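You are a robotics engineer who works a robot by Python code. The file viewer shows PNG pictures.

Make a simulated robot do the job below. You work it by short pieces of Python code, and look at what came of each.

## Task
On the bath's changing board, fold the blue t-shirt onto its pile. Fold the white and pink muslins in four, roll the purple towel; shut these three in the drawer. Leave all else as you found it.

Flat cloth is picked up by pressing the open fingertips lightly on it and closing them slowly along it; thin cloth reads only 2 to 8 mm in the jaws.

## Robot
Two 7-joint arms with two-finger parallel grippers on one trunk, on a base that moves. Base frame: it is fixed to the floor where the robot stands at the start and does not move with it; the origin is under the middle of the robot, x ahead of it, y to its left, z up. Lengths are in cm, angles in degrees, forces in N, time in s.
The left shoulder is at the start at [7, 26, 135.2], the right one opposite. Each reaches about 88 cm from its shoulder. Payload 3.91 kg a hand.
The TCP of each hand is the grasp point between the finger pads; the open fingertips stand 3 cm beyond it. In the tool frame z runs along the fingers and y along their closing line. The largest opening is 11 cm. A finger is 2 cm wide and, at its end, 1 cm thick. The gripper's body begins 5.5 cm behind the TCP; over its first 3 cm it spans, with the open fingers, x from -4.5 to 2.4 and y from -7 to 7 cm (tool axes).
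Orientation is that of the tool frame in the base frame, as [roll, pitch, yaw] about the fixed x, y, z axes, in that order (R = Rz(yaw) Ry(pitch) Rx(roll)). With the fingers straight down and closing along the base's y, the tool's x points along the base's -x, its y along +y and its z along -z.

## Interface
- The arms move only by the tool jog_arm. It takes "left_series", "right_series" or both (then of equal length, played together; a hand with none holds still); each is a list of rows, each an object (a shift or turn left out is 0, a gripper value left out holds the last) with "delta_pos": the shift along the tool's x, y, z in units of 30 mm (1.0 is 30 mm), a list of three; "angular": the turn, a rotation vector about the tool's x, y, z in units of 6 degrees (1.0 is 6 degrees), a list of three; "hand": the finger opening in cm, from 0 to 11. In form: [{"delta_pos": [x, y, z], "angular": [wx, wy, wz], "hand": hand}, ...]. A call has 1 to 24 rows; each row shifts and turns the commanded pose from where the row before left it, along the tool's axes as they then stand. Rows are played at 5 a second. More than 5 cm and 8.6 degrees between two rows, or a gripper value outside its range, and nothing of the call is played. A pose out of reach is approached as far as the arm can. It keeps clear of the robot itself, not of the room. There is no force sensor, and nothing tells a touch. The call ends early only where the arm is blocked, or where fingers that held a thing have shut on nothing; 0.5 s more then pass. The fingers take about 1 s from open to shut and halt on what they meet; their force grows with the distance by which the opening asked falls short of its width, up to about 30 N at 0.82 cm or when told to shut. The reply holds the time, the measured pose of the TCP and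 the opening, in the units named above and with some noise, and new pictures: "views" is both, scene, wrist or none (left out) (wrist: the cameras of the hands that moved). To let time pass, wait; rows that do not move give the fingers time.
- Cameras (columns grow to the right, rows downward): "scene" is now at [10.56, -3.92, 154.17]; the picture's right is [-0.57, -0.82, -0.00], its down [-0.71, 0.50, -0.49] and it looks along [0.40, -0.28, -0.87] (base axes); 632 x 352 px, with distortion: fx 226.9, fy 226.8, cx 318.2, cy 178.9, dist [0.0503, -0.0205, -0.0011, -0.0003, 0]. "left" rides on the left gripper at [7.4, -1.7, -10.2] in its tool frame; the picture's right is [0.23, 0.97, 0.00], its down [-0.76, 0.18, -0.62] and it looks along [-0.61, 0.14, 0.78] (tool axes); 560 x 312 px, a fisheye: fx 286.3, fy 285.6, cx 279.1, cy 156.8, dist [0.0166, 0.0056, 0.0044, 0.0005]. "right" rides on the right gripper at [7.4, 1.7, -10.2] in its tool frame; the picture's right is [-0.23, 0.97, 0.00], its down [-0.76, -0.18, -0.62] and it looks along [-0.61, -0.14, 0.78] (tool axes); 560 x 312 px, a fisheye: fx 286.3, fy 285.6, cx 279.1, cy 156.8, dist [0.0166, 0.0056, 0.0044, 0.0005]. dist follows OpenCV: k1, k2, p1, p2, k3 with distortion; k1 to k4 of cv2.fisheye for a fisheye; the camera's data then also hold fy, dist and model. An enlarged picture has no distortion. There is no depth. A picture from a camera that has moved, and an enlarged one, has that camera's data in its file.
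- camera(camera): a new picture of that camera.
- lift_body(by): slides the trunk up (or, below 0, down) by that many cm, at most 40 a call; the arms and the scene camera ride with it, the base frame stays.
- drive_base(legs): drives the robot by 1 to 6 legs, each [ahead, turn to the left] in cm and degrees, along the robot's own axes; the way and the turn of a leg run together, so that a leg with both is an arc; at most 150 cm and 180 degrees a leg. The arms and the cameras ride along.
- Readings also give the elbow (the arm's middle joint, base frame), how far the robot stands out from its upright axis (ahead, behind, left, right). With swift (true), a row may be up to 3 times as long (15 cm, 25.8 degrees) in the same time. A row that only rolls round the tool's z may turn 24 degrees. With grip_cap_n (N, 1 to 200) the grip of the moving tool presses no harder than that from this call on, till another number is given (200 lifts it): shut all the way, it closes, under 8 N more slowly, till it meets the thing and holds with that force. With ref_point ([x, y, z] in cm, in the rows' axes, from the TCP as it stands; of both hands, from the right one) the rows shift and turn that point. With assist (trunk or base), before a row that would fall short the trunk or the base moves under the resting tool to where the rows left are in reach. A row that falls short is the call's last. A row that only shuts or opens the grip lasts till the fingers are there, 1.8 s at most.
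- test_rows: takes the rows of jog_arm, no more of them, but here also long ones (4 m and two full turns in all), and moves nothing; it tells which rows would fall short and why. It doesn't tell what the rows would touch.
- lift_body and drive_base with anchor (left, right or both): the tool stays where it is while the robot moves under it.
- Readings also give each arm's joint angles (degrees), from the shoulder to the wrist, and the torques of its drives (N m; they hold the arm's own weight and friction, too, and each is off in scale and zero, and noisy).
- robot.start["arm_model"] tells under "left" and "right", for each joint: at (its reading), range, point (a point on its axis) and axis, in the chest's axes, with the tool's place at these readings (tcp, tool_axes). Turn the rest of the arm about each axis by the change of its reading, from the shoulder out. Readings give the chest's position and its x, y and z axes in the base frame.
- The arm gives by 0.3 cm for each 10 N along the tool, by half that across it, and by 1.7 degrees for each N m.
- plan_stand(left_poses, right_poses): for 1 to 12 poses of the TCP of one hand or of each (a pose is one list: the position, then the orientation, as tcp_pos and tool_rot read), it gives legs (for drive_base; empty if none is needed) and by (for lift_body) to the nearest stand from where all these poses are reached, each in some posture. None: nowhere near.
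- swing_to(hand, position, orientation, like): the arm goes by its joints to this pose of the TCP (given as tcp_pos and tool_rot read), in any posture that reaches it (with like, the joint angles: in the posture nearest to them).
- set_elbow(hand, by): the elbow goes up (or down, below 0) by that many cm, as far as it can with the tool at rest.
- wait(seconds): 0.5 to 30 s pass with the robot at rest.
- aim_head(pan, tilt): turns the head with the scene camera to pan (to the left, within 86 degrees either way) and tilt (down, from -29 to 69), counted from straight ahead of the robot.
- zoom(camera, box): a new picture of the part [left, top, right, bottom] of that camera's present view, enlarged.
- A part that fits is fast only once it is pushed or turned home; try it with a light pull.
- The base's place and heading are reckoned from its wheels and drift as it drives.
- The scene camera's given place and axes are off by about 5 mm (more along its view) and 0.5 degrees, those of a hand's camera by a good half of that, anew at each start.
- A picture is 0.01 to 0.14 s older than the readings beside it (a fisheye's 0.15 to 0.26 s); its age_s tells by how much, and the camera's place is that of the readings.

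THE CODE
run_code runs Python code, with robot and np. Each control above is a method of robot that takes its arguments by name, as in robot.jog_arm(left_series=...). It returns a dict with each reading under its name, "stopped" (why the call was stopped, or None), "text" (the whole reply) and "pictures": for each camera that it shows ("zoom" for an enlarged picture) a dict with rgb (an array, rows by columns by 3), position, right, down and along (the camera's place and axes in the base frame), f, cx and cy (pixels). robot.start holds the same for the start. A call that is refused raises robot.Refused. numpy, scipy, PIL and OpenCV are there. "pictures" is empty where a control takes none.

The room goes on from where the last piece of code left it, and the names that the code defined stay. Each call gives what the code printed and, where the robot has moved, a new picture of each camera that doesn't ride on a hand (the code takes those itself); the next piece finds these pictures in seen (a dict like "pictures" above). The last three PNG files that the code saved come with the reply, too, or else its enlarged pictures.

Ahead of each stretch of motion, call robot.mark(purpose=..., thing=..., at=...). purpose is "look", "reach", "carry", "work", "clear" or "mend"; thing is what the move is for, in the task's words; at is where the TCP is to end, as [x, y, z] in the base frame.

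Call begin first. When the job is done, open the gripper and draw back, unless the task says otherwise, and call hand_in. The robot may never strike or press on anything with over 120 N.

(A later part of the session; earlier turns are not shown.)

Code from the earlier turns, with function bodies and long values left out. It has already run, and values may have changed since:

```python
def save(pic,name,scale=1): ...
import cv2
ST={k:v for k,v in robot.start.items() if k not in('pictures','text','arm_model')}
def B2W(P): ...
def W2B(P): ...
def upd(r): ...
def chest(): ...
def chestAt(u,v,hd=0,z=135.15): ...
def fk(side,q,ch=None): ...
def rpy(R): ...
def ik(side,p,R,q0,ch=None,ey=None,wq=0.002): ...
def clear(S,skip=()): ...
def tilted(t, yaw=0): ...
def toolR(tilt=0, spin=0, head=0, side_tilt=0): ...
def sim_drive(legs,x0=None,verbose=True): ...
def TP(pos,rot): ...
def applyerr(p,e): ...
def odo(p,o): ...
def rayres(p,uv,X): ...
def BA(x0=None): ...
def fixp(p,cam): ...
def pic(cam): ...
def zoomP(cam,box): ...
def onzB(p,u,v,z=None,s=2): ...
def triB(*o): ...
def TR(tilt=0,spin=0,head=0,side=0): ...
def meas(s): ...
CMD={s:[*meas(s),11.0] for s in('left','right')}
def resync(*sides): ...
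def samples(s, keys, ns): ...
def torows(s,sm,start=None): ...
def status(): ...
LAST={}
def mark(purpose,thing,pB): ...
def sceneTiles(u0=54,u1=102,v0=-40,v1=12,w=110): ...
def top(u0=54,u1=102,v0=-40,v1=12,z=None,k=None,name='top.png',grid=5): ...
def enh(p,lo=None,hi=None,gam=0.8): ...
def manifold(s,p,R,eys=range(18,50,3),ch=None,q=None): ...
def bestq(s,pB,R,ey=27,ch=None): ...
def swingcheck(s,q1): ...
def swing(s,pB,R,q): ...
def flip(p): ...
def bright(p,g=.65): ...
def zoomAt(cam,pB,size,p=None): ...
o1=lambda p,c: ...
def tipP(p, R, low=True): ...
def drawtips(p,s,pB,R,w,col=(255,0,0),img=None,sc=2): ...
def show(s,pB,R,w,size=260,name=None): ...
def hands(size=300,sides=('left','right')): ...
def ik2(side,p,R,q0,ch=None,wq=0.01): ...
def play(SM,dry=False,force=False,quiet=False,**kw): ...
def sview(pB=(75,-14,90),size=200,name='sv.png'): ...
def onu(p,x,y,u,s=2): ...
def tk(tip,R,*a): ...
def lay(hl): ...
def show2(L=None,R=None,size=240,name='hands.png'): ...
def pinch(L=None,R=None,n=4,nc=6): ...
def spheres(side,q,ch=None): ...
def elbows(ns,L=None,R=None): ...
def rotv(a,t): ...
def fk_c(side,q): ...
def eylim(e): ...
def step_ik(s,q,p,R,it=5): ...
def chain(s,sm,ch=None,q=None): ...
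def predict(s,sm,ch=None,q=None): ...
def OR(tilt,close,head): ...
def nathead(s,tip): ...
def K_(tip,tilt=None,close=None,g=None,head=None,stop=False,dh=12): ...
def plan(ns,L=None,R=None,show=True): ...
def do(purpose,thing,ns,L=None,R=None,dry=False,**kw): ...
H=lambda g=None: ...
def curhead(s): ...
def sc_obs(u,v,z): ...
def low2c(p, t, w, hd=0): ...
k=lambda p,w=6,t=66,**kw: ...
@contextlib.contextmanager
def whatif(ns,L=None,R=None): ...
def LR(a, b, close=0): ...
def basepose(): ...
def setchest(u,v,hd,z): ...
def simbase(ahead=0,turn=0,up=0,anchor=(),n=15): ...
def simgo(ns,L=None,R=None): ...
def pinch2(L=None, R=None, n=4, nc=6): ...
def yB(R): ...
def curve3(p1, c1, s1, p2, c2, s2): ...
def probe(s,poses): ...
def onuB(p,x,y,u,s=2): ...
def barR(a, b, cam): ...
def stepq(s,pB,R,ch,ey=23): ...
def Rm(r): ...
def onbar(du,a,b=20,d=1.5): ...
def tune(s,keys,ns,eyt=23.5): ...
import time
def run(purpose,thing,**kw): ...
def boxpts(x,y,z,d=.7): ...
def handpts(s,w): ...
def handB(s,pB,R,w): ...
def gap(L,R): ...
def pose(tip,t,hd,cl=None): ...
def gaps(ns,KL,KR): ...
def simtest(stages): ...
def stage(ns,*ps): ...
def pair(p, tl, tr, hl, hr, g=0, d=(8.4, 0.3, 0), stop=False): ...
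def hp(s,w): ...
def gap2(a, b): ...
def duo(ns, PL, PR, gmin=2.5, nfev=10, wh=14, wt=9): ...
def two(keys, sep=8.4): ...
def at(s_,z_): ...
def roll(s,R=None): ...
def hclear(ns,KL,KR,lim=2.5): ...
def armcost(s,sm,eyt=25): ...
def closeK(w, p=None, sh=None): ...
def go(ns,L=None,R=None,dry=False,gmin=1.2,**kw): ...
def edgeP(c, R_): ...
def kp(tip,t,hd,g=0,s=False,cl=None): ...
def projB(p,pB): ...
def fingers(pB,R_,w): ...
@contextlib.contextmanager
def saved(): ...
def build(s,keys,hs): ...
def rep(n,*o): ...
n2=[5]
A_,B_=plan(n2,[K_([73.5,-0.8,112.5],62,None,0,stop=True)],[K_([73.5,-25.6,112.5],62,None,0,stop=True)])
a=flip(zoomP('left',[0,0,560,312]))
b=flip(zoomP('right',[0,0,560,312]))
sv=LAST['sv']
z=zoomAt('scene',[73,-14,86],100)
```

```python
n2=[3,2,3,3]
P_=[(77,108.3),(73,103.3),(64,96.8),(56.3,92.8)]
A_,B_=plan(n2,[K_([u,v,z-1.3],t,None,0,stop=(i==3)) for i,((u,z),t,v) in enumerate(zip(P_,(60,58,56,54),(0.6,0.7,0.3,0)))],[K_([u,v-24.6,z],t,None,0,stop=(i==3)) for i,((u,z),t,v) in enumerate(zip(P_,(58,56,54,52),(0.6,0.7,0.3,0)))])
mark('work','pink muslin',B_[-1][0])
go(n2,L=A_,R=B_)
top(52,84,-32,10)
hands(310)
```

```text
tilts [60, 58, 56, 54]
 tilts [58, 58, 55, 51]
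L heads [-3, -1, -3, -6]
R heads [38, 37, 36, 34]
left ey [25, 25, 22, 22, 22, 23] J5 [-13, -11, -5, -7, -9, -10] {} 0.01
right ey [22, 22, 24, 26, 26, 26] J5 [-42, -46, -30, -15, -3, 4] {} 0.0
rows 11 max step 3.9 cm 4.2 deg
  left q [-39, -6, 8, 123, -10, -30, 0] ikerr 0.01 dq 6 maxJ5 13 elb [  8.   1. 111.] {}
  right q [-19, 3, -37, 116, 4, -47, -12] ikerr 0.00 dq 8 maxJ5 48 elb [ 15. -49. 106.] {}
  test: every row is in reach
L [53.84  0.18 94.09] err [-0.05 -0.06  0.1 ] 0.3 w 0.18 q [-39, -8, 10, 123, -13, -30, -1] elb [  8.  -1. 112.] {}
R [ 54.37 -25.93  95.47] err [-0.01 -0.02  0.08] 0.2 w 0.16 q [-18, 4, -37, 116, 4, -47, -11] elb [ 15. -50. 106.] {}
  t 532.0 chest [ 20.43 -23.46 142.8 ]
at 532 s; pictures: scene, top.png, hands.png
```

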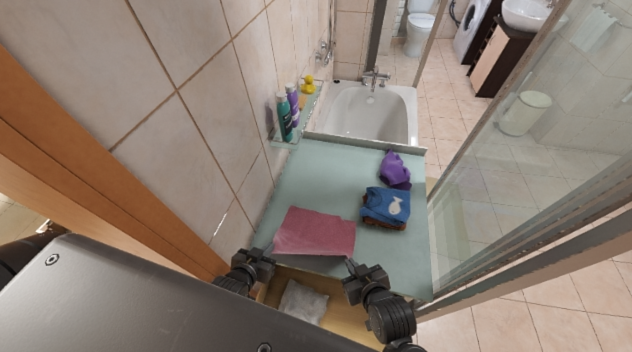

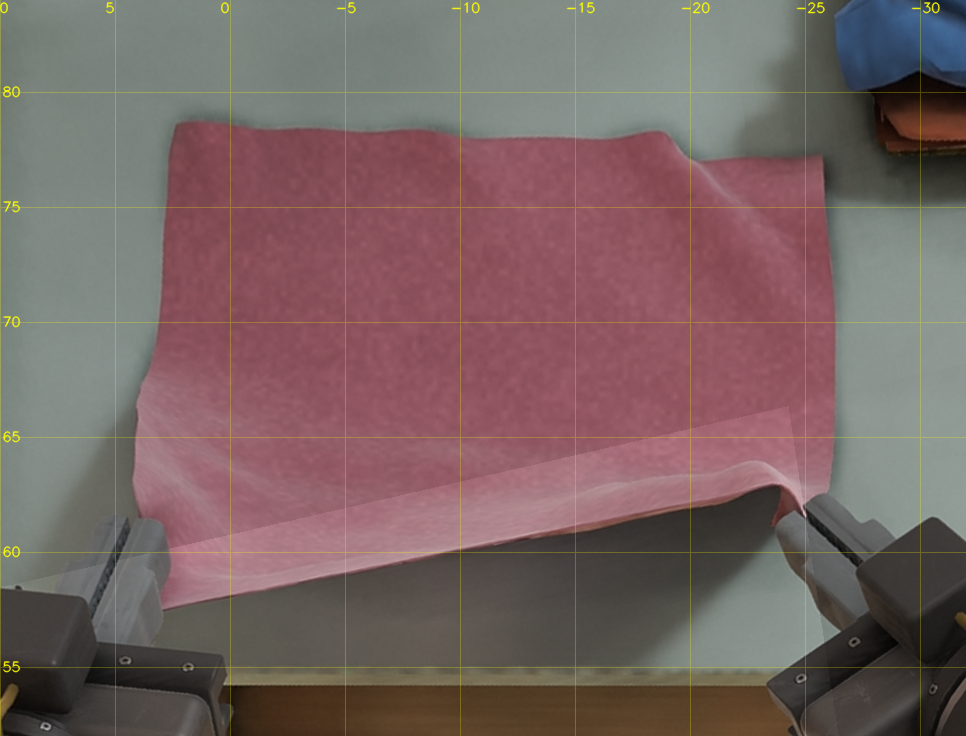

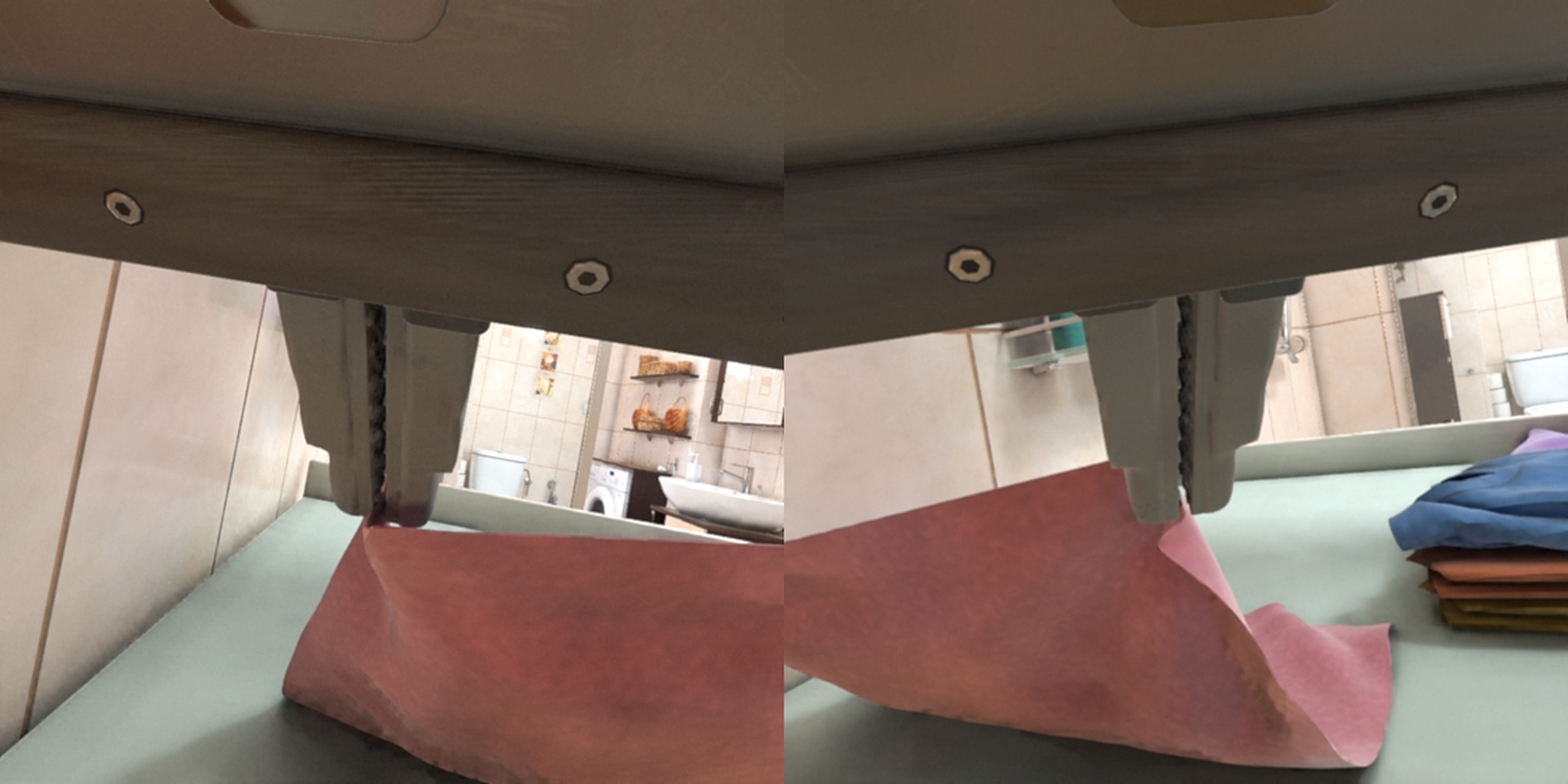

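```python
n2=[4]
A_,B_=plan(n2,[K_([48.8,-1.3,91.3],46,None,0,stop=True)],[K_([49.3,-25.9,92.3],46,None,0,stop=True)])
mark('work','pink muslin',B_[-1][0])
go(n2,L=A_,R=B_)
top(48,80,-32,10)
hands(310)
```

```text
tilts [46]
 tilts [44]
L heads [-11]
R heads [34]
left ey [22, 23] J5 [-14, -16] {} 0.01
right ey [27, 27] J5 [7, 14] {} 0.0
rows 4 max step 2.4 cm 3.3 deg
  left q [-48, -5, 9, 129, -17, -34, 0] ikerr 0.01 dq 3 maxJ5 17 elb [  4.   1. 115.] {}
  right q [-28, 4, -40, 122, 15, -52, -24] ikerr 0.00 dq 4 maxJ5 15 elb [  9. -49. 108.] {}
  test: every row is in reach
L [46.64 -1.05 94.22] err [-0.04 -0.17  0.19] 0.4 w 0.18 q [-48, -6, 9, 130, -16, -35, 0] elb [  3.   1. 115.] {}
R [ 47.52 -27.08  95.2 ] err [-0.05 -0.01  0.12] 0.3 w 0.16 q [-28, 3, -39, 122, 14, -52, -24] elb [  9. -49. 108.] {}
  t 533.4 chest [ 20.39 -23.47 142.78]
at 534 s; pictures: scene, top.png, hands.png
```

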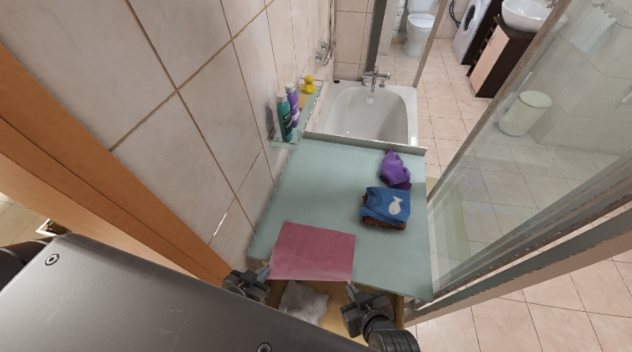

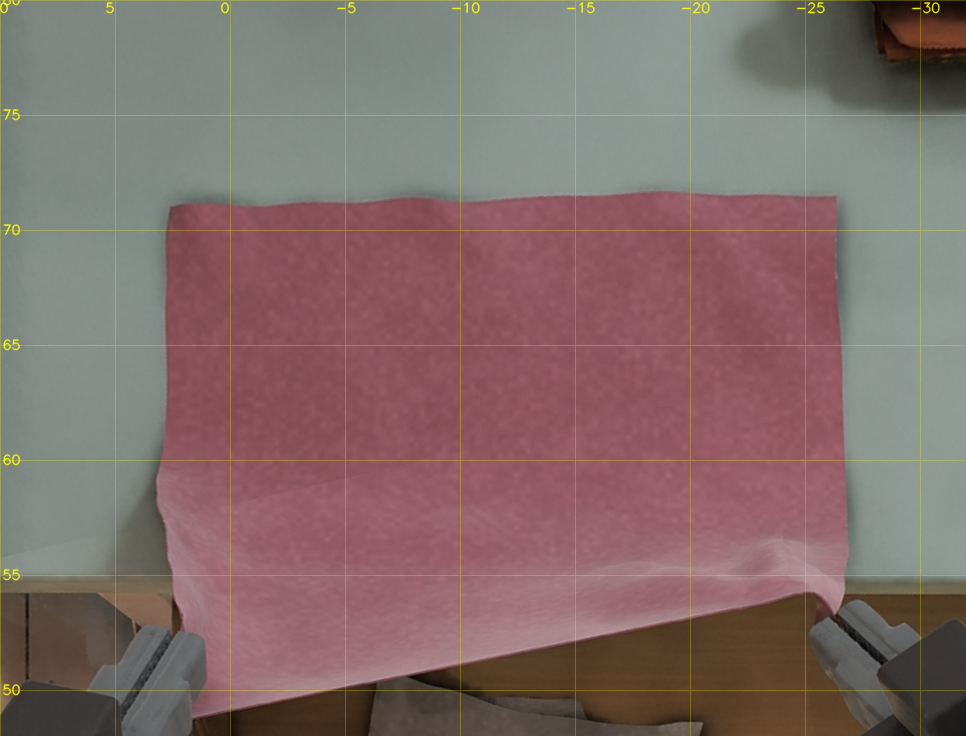

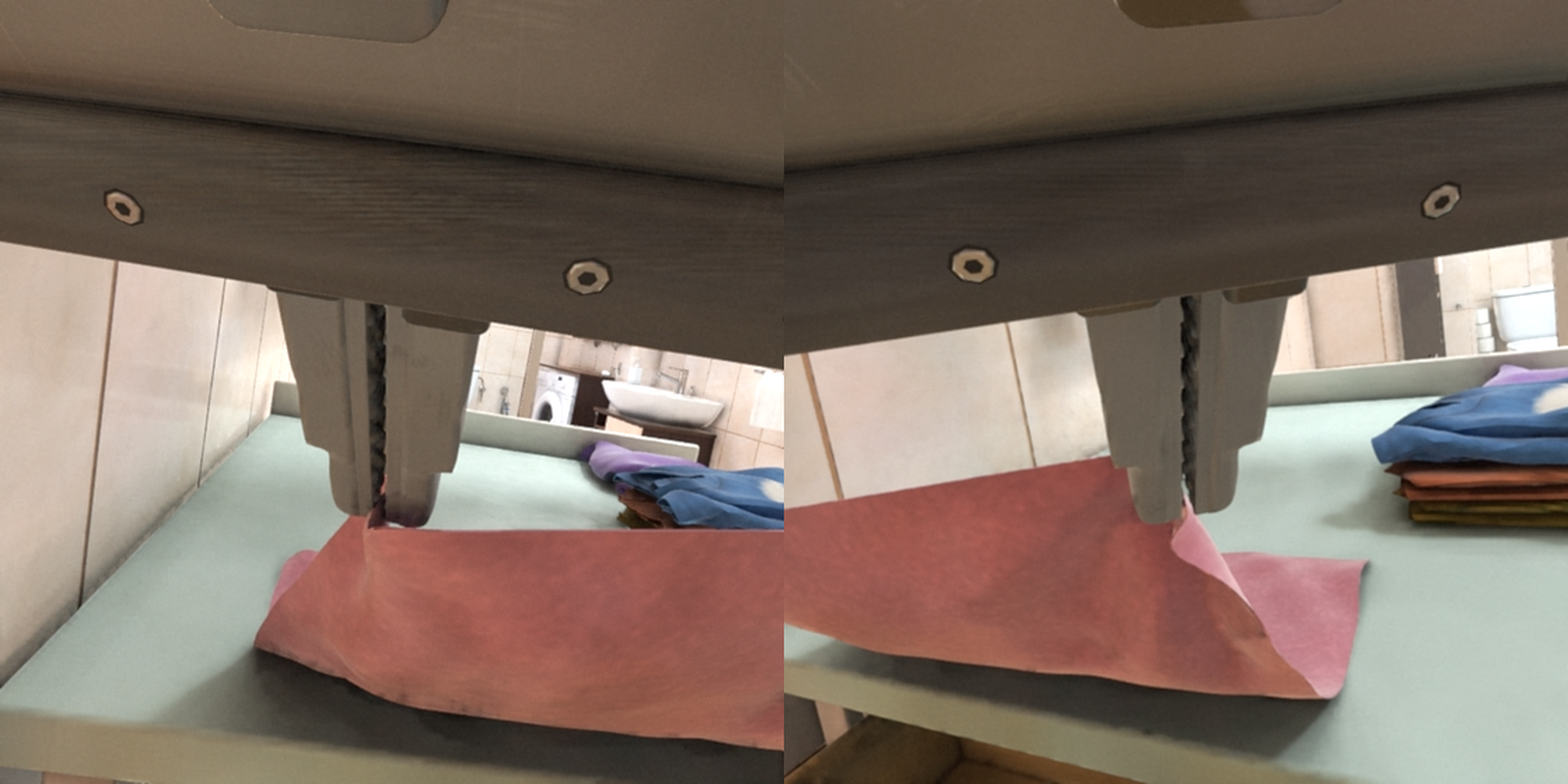

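```python
n2=[3,2,2,3]
P_=[(56,91.3),(63,89),(67.5,85.5),(69.9,82.2)]
A_,B_=plan(n2,[K_([u,v,z-.3],t,None,0,stop=(i==3)) for i,((u,z),t,v) in enumerate(zip(P_,(40,31,23,16),(-1.1,-.9,-.8,-.8)))],[K_([u+.3,v-24.4,z],t,None,0,stop=(i==3)) for i,((u,z),t,v) in enumerate(zip(P_,(40,32,25,20),(-1.1,-.9,-.8,-.8)))])
hclear(n2,A_,B_,4)
Q,_,_=predict('left',samples('left',A_,n2));print(Q[:,5].round())
mark('work','pink muslin',B_[-1][0])
go(n2,L=A_,R=B_)
top(48,80,-32,10)
hands(310)
```

```text
tilts [40, 31, 23, 16]
 tilts [43, 32, 24, 24]
L heads [-8, -5, -5, -6]
R heads [40, 41, 34, 30]
left ey [23, 22, 22, 24, 24] J5 [-16, -14, -2, 6, 6] {} 0.01
right ey [27, 28, 23, 22, 21] J5 [10, -8, -21, -12, -8] {} 0.01
 hand clear {}
[-39. -46. -54. -62. -68. -72. -74. -75. -76. -76.]
rows 10 max step 3.9 cm 6.5 deg
  left q [0, -3, 4, 93, 5, -76, -10] ikerr 0.01 dq 8 maxJ5 16 elb [ 33.   0. 105.] {}
  right q [13, -5, -36, 75, -7, -64, 8] ikerr 0.01 dq 9 maxJ5 21 elb [ 36. -46. 107.] {}
  test: every row is in reach
L [69.03 -0.7  85.14] err [-0.03  0.01  0.11] 0.6 w 0.18 q [0, -2, 3, 93, 8, -76, -11] elb [ 33.   0. 105.] {}
R [ 69.14 -25.84  85.46] err [ 0.01 -0.01  0.16] 0.3 w 0.16 q [12, -5, -35, 75, -6, -64, 7] elb [ 36. -46. 107.] {}
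  t 536.2 chest [ 20.38 -23.45 142.78]
at 536 s; pictures: scene, top.png, hands.png
```

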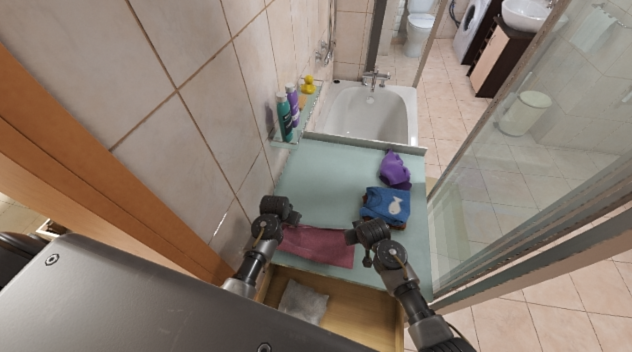

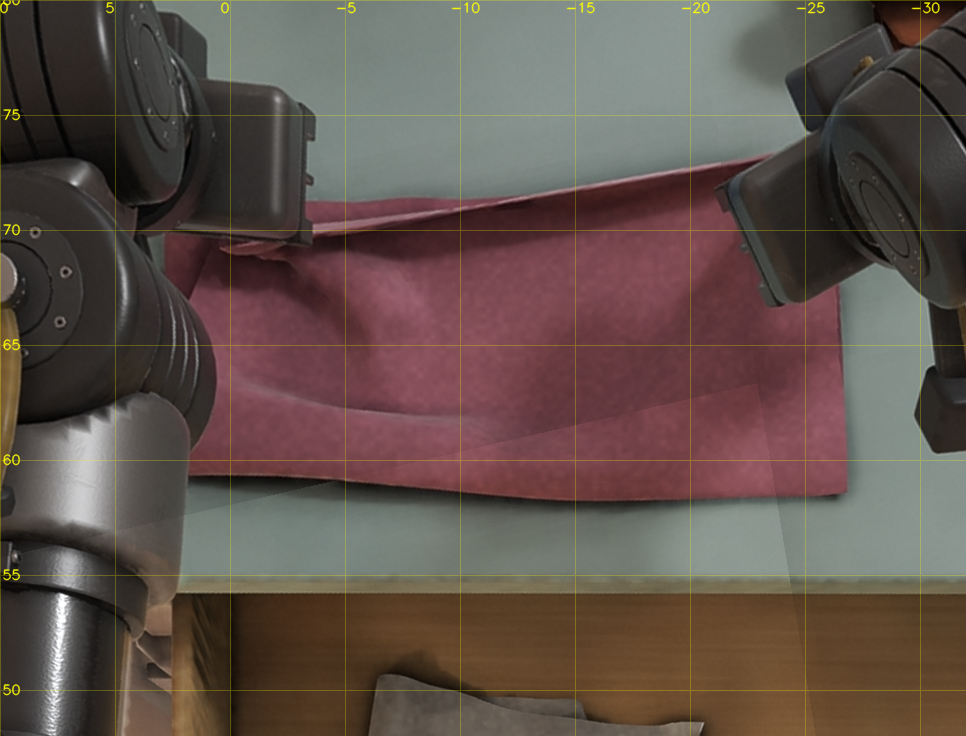

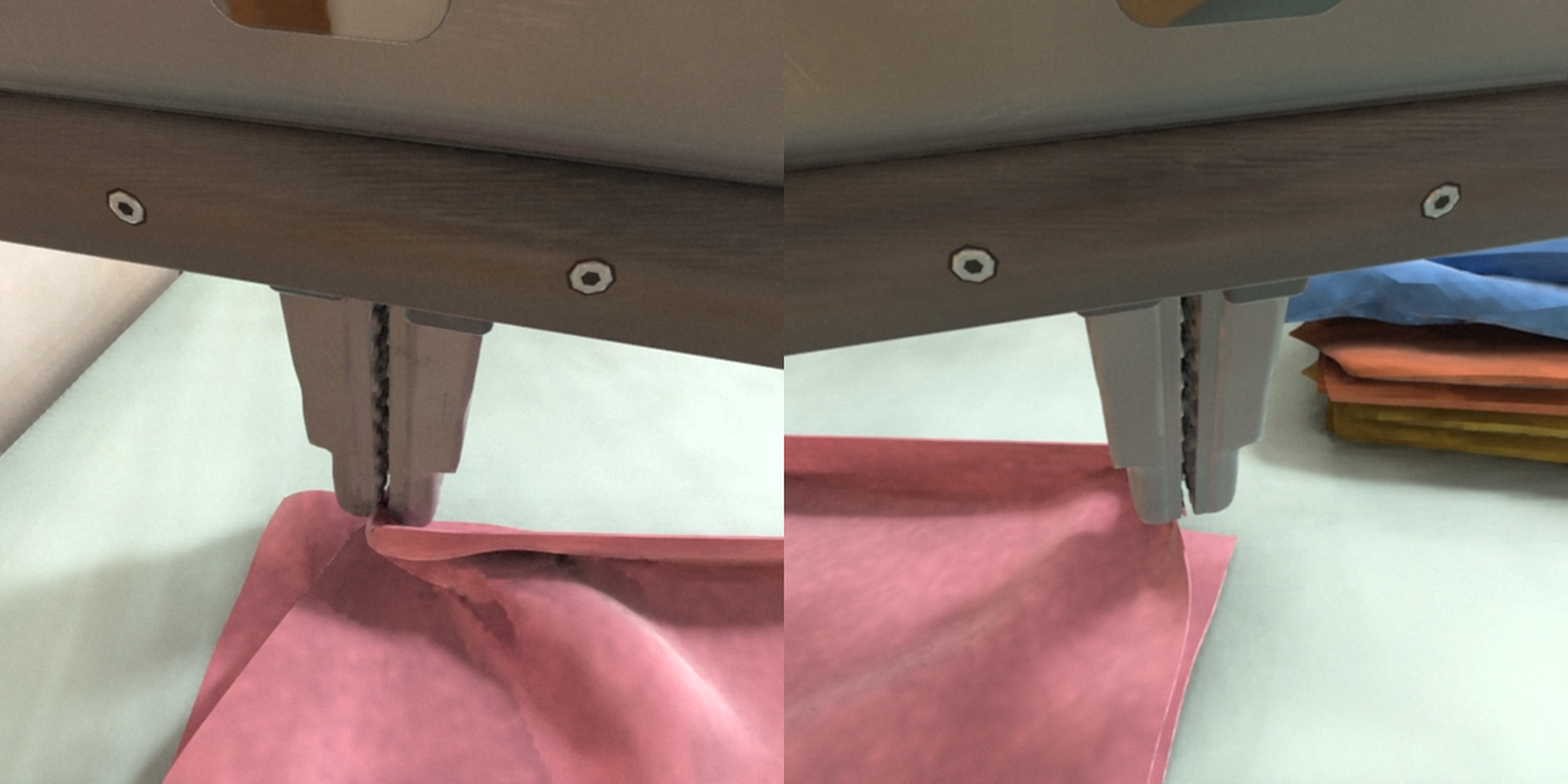

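```python
n2=[2,2,4,6]
def tryit(hl,tl,hr,tr):
    A_,B_=plan(n2,[K_([69.6,-0.6,81.3],16,None,2.2,head=-6,stop=True),K_([69.3,-0.8,84.5],20,None,2.6,head=-8),K_([70,-11,87],30,None,3.4),K_([70.8,-23.5,83.6],tl,None,4.2,head=hl,stop=True)],
      [K_([69.6,-25.5,81.6],24,None,2.2,head=30,stop=True),K_([68,-26.3,84.5],28,None,2.6,head=28),K_([61,-27,85.5],36,None,3.2),K_([58.3,-26,83.4],tr,None,3.6,head=hr,stop=True)])
    print(gaps(n2,A_,B_));hclear(n2,A_,B_,3)
    with whatif(n2,A_,B_):
        print([np.round(ST[s+'_joint angles']).astype(int).tolist() for s in('left','right')])
        n3=[6,6,6,5,5]
        KL=[kp([69,-25,90],32,hl+5),kp([60,-24,106],40,-48),kp([52,-25,98],38,-36),kp([36.5,-25,81],30,-35),kp([51,-25,70.5],32,-35)]
        KR=[kp([60,-28,89],tr,hr+15),kp([55,-32,105],40,50),kp([52,-34.5,97],38,60),kp([36.5,-34.5,80.5],30,60),kp([51,-34.5,70.3],32,55)]
        print(gaps(n3,KL,KR));hclear(n3,KL,KR,3);elbows(n3,KL,KR)
    return A_,B_
A_,B_=tryit(-72,32,12,40)
```

```text
tilts [30]
 tilts [38]
L heads [-6, -8, -30, -72]
R heads [30, 28, 28, 12]
left ey [24, 24, 22, 20, 20, 20, 20] J5 [7, 6, 1, -12, -33, -49, -54] {} 0.0
right ey [21, 22, 25, 28, 29, 28, 25] J5 [-6, -5, -1, 7, 15, 31, 41] {} 0.0
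[12.8, 13.9, 12.5, 10.5, 8.9, 7.3, 7.0]
 hand clear {}
[[12, -9, 6, 74, -54, -65, -19], [-6, 2, -58, 94, 43, -47, -3]]
[6.5, 5.4, 4.5, 4.3, 5.0, 6.0, 6.5, 6.1, 5.4, 4.5, 3.8, 3.6, 3.5, 3.4]
 hand clear {('left', 'board'): (2.1, 27), ('right', 'board'): (0.0, 27), ('right', 'dright'): (1.0, 27)}
left ey [20, 20, 20, 20, 37, 38, 35, 34, 35, 33, 29, 19, 19, 26] J5 [-55, -60, -68, -74, -76, -81, -81, -81, -58, -79, -78, -59, -58, 1] {'wall': (-6.0, 5), 'board': (2.7, 13)} 7.31
right ey [26, 28, 30, 32, 30, 42, 44, 47, 48, 48, 47, 45, 43, 39] J5 [41, 34, 23, 6, -74, -77, -75, -66, -58, -47, -22, -7, -11, -16] {'post': (-1.6, 8), 'glass': (1.8, 8), 'board': (0.6, 14), 'dright': (0.8, 15)} 0.0
at 536 s; pictures: none, as the robot has not moved
```

```python
def qinfo(ns,KL,KR):
    for s,K in(('left',KL),('right',KR)):
        if K:
            Q,_,_=predict(s,samples(s,K,ns));print('  ',s,'J6',Q[::2,5].round().astype(int).tolist(),'J4',Q[::2,3].round().astype(int).tolist())
with whatif(n2,A_,B_):
    n3=[4,6,4,3,6,3,4]
    PL=[[[68.5,-23,88],42,-60,0,1],[[63,-22,107],70,-42,0,1],[[53,-23,104],72,-38,0,1],[[51,-23,96],62,-38,0,1],[[37,-23,81],34,-38,0,1],[[44,-23,78],38,-40,0,1],[[50.5,-23,70.8],44,-42,0,0,'s']]
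    PR=[[[60,-27,88],46,22,0,1],[[59,-30.5,106],70,35,0,1],[[53,-32.5,103],72,40,0,1],[[51,-32.5,95],62,40,0,1],[[37,-32.5,80],34,42,0,1],[[44,-32.5,77.5],38,36,0,1],[[50.5,-32.5,70.5],44,30,0,0,'s']]
    t0=time.time();KL,KR=duo(n3,PL,PR);print(time.time()-t0)
    hclear(n3,KL,KR,3);qinfo(n3,KL,KR)
```

```text
tl,hl,tr,hr [[42, -59, 33, 30], [70, -41, 64, 36], [72, -38, 70, 33], [62, -38, 60, 33], [34, -38, 33, 37], [38, -41, 38, 33]]
left ey [20, 20, 20, 20, 20, 20, 20, 20, 20, 20, 20, 20, 21, 22, 23] J5 [-55, -57, -59, -60, -53, -41, -28, -25, -20, -10, 5, 11, 4, -3, -8] {} 0.01
right ey [26, 28, 28, 28, 31, 32, 31, 30, 29, 28, 26, 26, 25, 24, 24] J5 [38, 17, 1, -22, -31, -28, -23, -21, -20, -16, -11, -7, -9, -10, -12] {'dfront': (2.4, 15), 'dright': (3.1, 15)} 0.01
 gap [5.0, 3.4, 4.9, 6.2, 7.0, 6.8, 6.5, 5.9, 4.9, 3.4, 2.2, 2.0, 2.4, 2.9, 3.2]
12.008721828460693
 hand clear {('left', 'dfront'): (2.9, 27), ('right', 'dfront'): (1.5, 28), ('right', 'dright'): (1.8, 29)}
   left J6 [-65, -60, -55, -49, -44, -40, -31, -25, -28, -31, -33, -31, -32, -28, -18] J4 [78, 87, 99, 116, 129, 133, 134, 130, 124, 119, 113, 106, 102, 94, 79]
   right J6 [-51, -63, -68, -65, -55, -45, -33, -27, -30, -34, -38, -38, -35, -29, -18] J4 [97, 103, 111, 124, 133, 135, 134, 131, 124, 120, 115, 109, 104, 95, 80]
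at 536 s; pictures: none, as the robot has not moved
```

```python
for hm,tm,vm in((-45,30,-11),(-55,26,-11),(-50,20,-13),(-42,40,-9)):
    A_,B_=plan(n2,[K_([69.6,-0.6,81.3],16,None,2.2,head=-6,stop=True),K_([69.3,-1.2,84.5],20,None,2.6,head=-12),K_([70,vm,87],tm,None,3.4,head=hm),K_([70.8,-23.5,83.6],32,None,4.2,head=-72,stop=True)],None)
    Q,_,_=predict('left',samples('left',A_,n2));print(hm,tm,Q[-1].round(),Q[:,5].round())
```

```text
L heads [-6, -12, -45, -72]
left ey [24, 24, 20, 20, 20, 20, 20] J5 [7, 5, -7, -51, -63, -60, -55] {} 0.01
-45 30 [ 12.  -9.   6.  74. -54. -65. -18.] [-76. -76. -77. -77. -77. -76. -74. -73. -72. -71. -69. -67. -66. -65.]
L heads [-6, -12, -55, -72]
left ey [24, 24, 20, 20, 20, 21, 21] J5 [7, 5, -9, -70, -76, -65, -56] {'wall': (3.0, 9)} 0.0
-55 26 [ 12.  -8.   5.  74. -55. -64. -17.] [-76. -76. -76. -77. -79. -80. -80. -80. -78. -74. -71. -67. -65. -64.]
L heads [-6, -12, -50, -72]
left ey [24, 24, 21, 20, 20, 21, 21] J5 [7, 5, -6, -43, -60, -59, -56] {} 0.0
-50 20 [ 13.  -7.   3.  74. -56. -63. -14.] [-76. -76. -76. -77. -80. -82. -84. -84. -83. -79. -73. -68. -64. -63.]
L heads [-6, -12, -42, -72]
left ey [24, 24, 20, 20, 20, 20, 20] J5 [7, 5, -15, -58, -64, -60, -54] {'wall': (1.6, 9)} 0.0
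-42 40 [ 12. -10.   8.  74. -53. -66. -21.] [-76. -76. -77. -77. -75. -69. -63. -60. -61. -63. -65. -66. -66. -66.]
at 536 s; pictures: none, as the robot has not moved
```

```python
A_,B_=plan(n2,[K_([69.6,-0.6,81.3],16,None,2.2,head=-6,stop=True),K_([69.3,-0.8,84.5],20,None,2.6,head=-8),K_([70,-11,87],29,None,3.4,head=-32),K_([70.8,-22.5,84.2],32,None,4.2,head=-70,stop=True)],
      [K_([69.6,-25.5,81.6],24,None,2.2,head=30,stop=True),K_([68,-26.3,84.5],28,None,2.6,head=28),K_([61,-27,85.5],38,None,3.2,head=26),K_([58.0,-26.3,83.6],40,None,3.6,head=12,stop=True)])
mark('reach','pink muslin',B_[-1][0])
go(n2,L=A_,R=B_)
top(50,80,-32,10)
hands(310)
```

```text
L heads [-6, -8, -32, -70]
R heads [30, 28, 26, 12]
left ey [24, 24, 22, 20, 20, 20, 20] J5 [7, 6, 1, -16, -37, -51, -56] {} 0.0
right ey [21, 22, 25, 28, 29, 28, 26] J5 [-6, -5, 0, 10, 20, 34, 42] {} 0.01
rows 14 max step 3.2 cm 8.3 deg
  left q [11, -10, 8, 77, -56, -66, -17] ikerr 0.00 dq 11 maxJ5 56 elb [ 39.  -5. 107.] {}
  right q [-5, 4, -59, 95, 44, -47, -2] ikerr 0.01 dq 7 maxJ5 44 elb [ 23. -49. 105.] {}
  test: every row is in reach
L [ 70.31 -20.93  87.26] err [0.06 0.07 0.04] 0.5 w 4.21 q [11, -10, 8, 77, -56, -67, -16] elb [ 39.  -5. 107.] {}
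R [ 56.15 -26.71  86.58] err [ 0.04 -0.    0.1 ] 0.2 w 3.68 q [-6, 3, -58, 95, 43, -47, -3] elb [ 23. -49. 105.] {}
  t 540.0 chest [ 20.42 -23.43 142.75]
at 540 s; pictures: scene, top.png, hands.png
```

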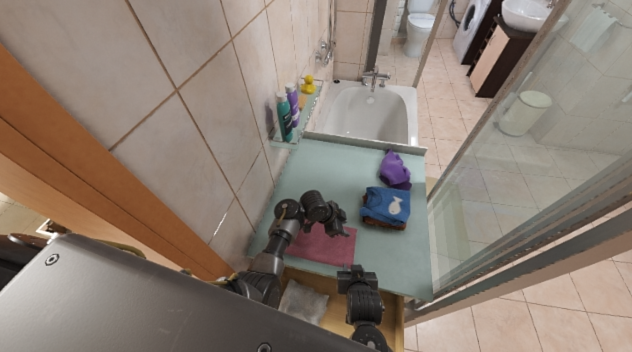

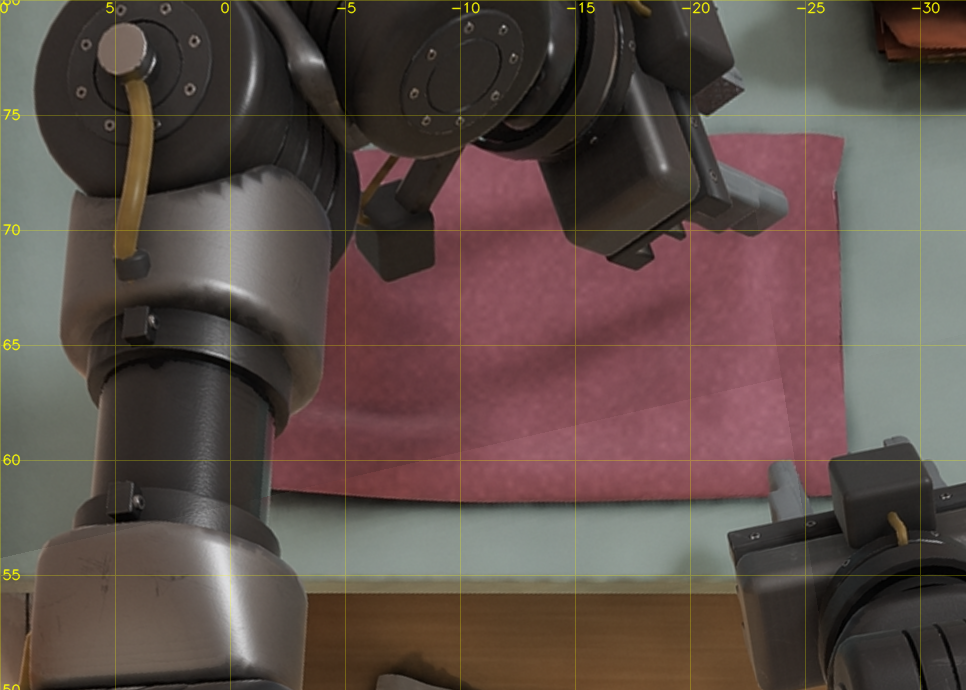

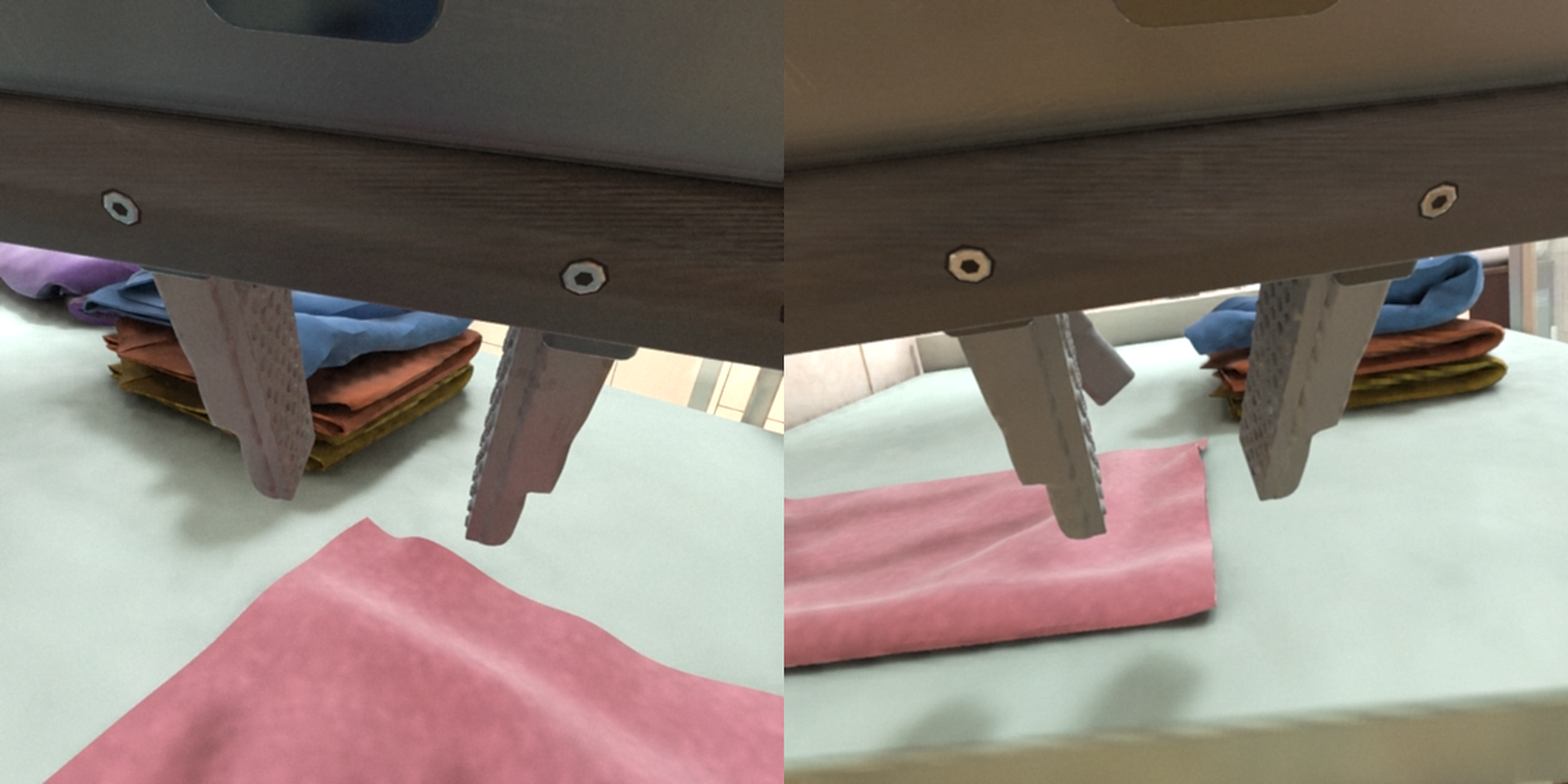

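```python
RLg=OR(32,-71.5,-75);RRg=OR(40,5,10)
wL,wR=6.2,3.4
gL=edgeP([71.5,-24.2,79.9],RLg);gR=edgeP([59.6,-25.5,79.9],RRg)
print(fingers(gL,RLg,wL),fingers(gR,RRg,wR))
def yv(R_): y=W2B(R_[:,1]);return y
print(yv(RLg),yv(RRg))
show2((gL,RLg,wL),(gR,RRg,wR),280)
```

```text
[[74.45, -23.24, 79.8], [68.55, -25.16, 80.0]] [[59.42, -23.81, 80.0], [59.78, -27.19, 79.8]]
[ 0.95  0.31 -0.03] [-0.11  0.99  0.06]
at 540 s; pictures: hands.png
```

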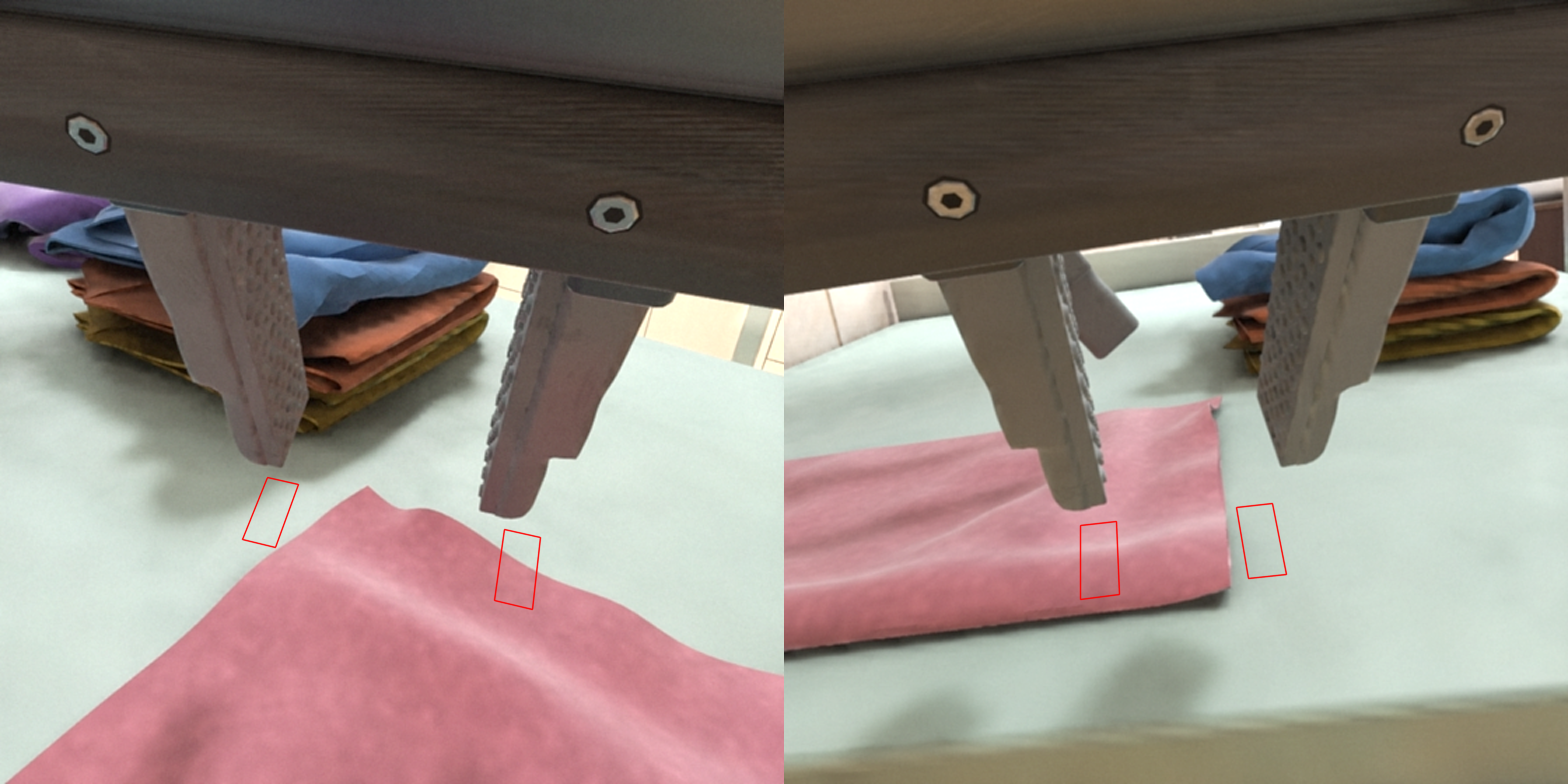

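```python
def hz(v): v=np.array(v,float);v[2]=0;return v/np.linalg.norm(v)
sL=-hz(yv(RLg));sR=hz(yv(RRg))
KL=[(gL+[-0.2,0.6,1.6],RLg,wL),(gL,RLg,wL,'s'),(gL+sL*(wL-3.4)/2,None,3.4),(gL+sL*(wL-1.5)/2,None,1.5),(gL+sL*(wL-.4)/2,None,0,'s'),(None,None,0)]
KR=[(gR+[-0.8,-0.2,1.8],RRg,wR),(gR,RRg,wR,'s'),(None,None,wR,'s'),(gR+sR*(wR-1.5)/2,None,1.5),(gR+sR*(wR-.4)/2,None,0,'s'),(None,None,0)]
ns=[2,2,4,3,1,2]
print(gaps(ns,KL,KR));hclear(ns,KL,KR,2.4)
mark('reach','pink muslin',gR)
go(ns,L=KL,R=KR)
pL,pR=W2B(CMD['left'][0]),W2B(CMD['right'][0])
mark('carry','pink muslin',pR+[0,0,3])
go([3],L=[(pL+[0,0.5,3],None,0,'s')],R=[(pR+[0.2,0,3],None,0,'s')],quiet=True)
hands(280)
sview((65,-20,81),100)
```

```text
[5.9, 5.4, 5.0, 4.3, 3.8, 2.7, 2.7]
 hand clear {}
rows 14 max step 1.7 cm 3.7 deg
  left q [11, -9, 0, 68, -45, -59, -23] ikerr 0.01 dq 5 maxJ5 53 elb [ 39.  -5. 107.] {}
  right q [-4, -3, -55, 82, 39, -40, 7] ikerr 0.01 dq 4 maxJ5 42 elb [ 25. -45. 105.] {}
  test: every row is in reach
L [ 68.82 -24.22  83.24] err [0.24 0.06 0.32] 0.4 w 0.69 q [11, -8, -1, 68, -45, -59, -22] elb [ 40.  -5. 107.] {}
R [ 58.33 -24.29  83.07] err [0.1  0.01 0.3 ] 0.4 w 0.16 q [-4, -3, -56, 82, 39, -41, 8] elb [ 25. -46. 105.] {}
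  t 542.9 chest [ 20.32 -23.43 142.79]
L [ 68.63 -23.78  85.86] err [ 0.05  0.   -0.06] 0.3 w 0.28 q [10, -10, 4, 74, -52, -65, -19] elb [ 39.  -6. 107.] {}
R [ 58.49 -24.36  85.9 ] err [ 0.06 -0.06  0.13] 0.2 w 0.16 q [-4, -2, -56, 88, 43, -45, 2] elb [ 25. -46. 105.] {}
  t 544.0 chest [ 20.43 -23.45 142.8 ]
at 544 s; pictures: scene, hands.png, sv.png
```

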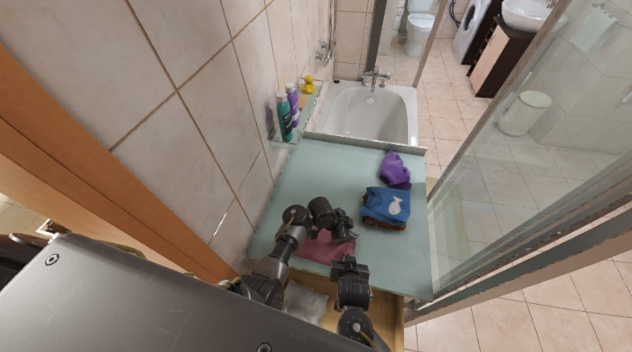

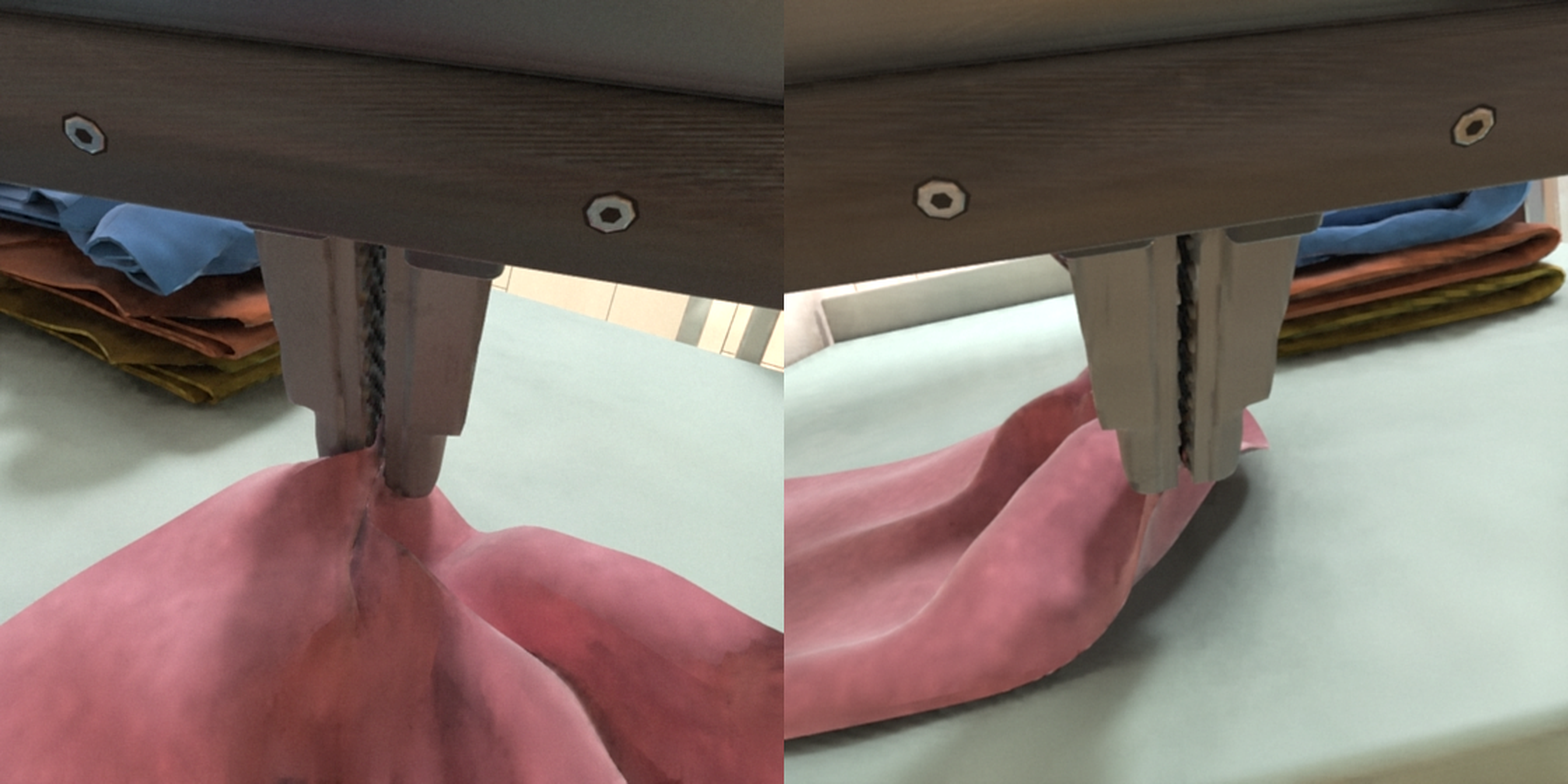

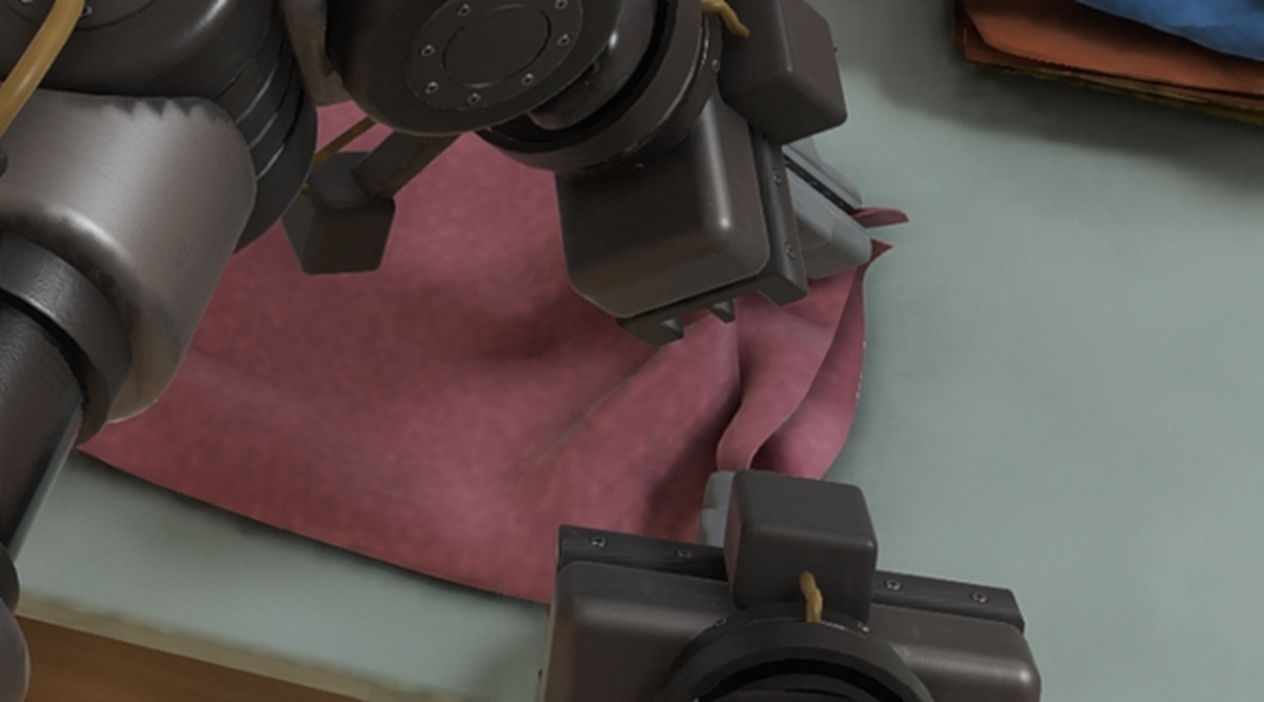

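```python
def ctr(c,th,sep,dz=0):
    d=np.array([np.cos(np.radians(th)),np.sin(np.radians(th)),0])*sep/2
    return list(np.array(c)+d+[0,0,dz/2]),list(np.array(c)-d-[0,0,dz/2])
def mk2(keys):
    # keys: (centre, angle right->left, sep, tl,hl,tr,hr, free[,stop])
    PL,PR=[],[]
    for k in keys:
        a,b=ctr(k[0],k[1],k[2],k[9] if len(k)>9 else 0);st=['s'] if len(k)>8 and k[8] else []
        PL.append([a,k[3],k[4],0,k[7]]+st);PR.append([b,k[5],k[6],0,k[7]]+st)
    return PL,PR
n3=[4,5,4]
KEYS=[((64,-23,90),12,9.2,42,-62,44,20,1),((62,-23,102),50,9.4,60,-48,60,30,1),((61,-26,110),88,9.6,72,-38,70,36,1,True,.8)]
KL,KR=duo(n3,*mk2(KEYS));qinfo(n3,KL,KR)
go(n3,L=KL,R=KR,dry=True)
```

```text
tl,hl,tr,hr [[43, -55, 43, 14], [61, -41, 57, 21], [72, -35, 64, 23]]
left ey [20, 20, 20, 20, 20, 20, 20] J5 [-55, -58, -60, -61, -57, -43, -29] {} 0.0
right ey [22, 23, 24, 26, 28, 30, 32] J5 [45, 51, 56, 59, 60, 60, 59] {} 0.0
 gap [2.7, 2.9, 3.2, 4.0, 4.0, 3.9]
   left J6 [-64, -61, -57, -52, -48, -46, -44] J4 [79, 92, 104, 116, 126, 135, 139]
   right J6 [-46, -50, -53, -52, -51, -53, -56] J4 [90, 99, 107, 117, 126, 135, 139]
rows 13 max step 3.0 cm 6.0 deg
  left q [-25, -9, -8, 139, -29, -44, 2] ikerr 0.00 dq 9 maxJ5 61 elb [ 16.  -3. 108.] {}
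  right q [0, 13, -63, 139, 59, -56, -32] ikerr 0.00 dq 5 maxJ5 60 elb [ 26. -56. 105.] {}
  test: every row is in reach
at 544 s; pictures: scene
```

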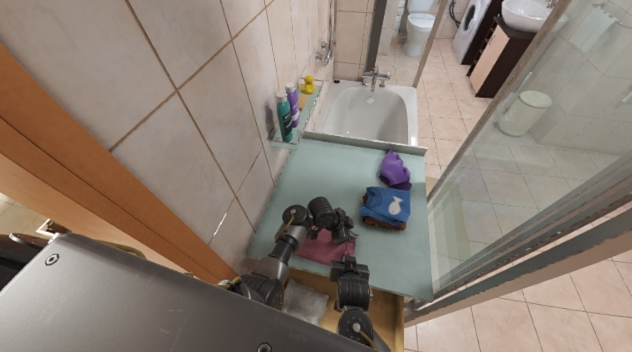

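```python
mark('carry','pink muslin',KR[-1][0])
go(n3,L=KL,R=KR,quiet=True)
sview((61,-25,95),150)
a=flip(zoomP('left',[0,0,560,312]));b=flip(zoomP('right',[0,0,560,312]))
save(np.hstack([cv2.resize(bright(x['rgb']),None,fx=1.4,fy=1.4) for x in(a,b)]),'b.png')
```

```text
STOPPED: stopped in row 2 (left hand): the arm was blocked; the commanded pose is now the measured one []
L [ 68.55 -23.73  86.08] err [0. 0. 0.] 0.0 w 0.28 q [19, 9, -31, 75, -54, -44, 19] elb [ 45.   5. 108.] {'wall': (1.0, 5)}
R [ 58.52 -24.36  86.12] err [0. 0. 0.] 0.0 w 0.16 q [-4, -2, -56, 88, 44, -46, 2] elb [ 25. -46. 105.] {}
  t 545.7 chest [ 20.45 -23.44 142.79]
Traceback (most recent call last):
  File "code271", line 3, in <module>
    go(n3,L=KL,R=KR,quiet=True)
    ~~^^^^^^^^^^^^^^^^^^^^^^^^^
  File "code185", line 8, in go
    return _go(ns,L=L,R=R,dry=dry,**kw)
  File "code17", line 75, in go
    return play(SM,dry,**kw)
  File "code28", line 39, in play
    resync(*SM);status();raise RuntimeError('stopped')
                         ^^^^^^^^^^^^^^^^^^^^^^^^^^^^^
RuntimeError: stopped
at 546 s; pictures: scene
```

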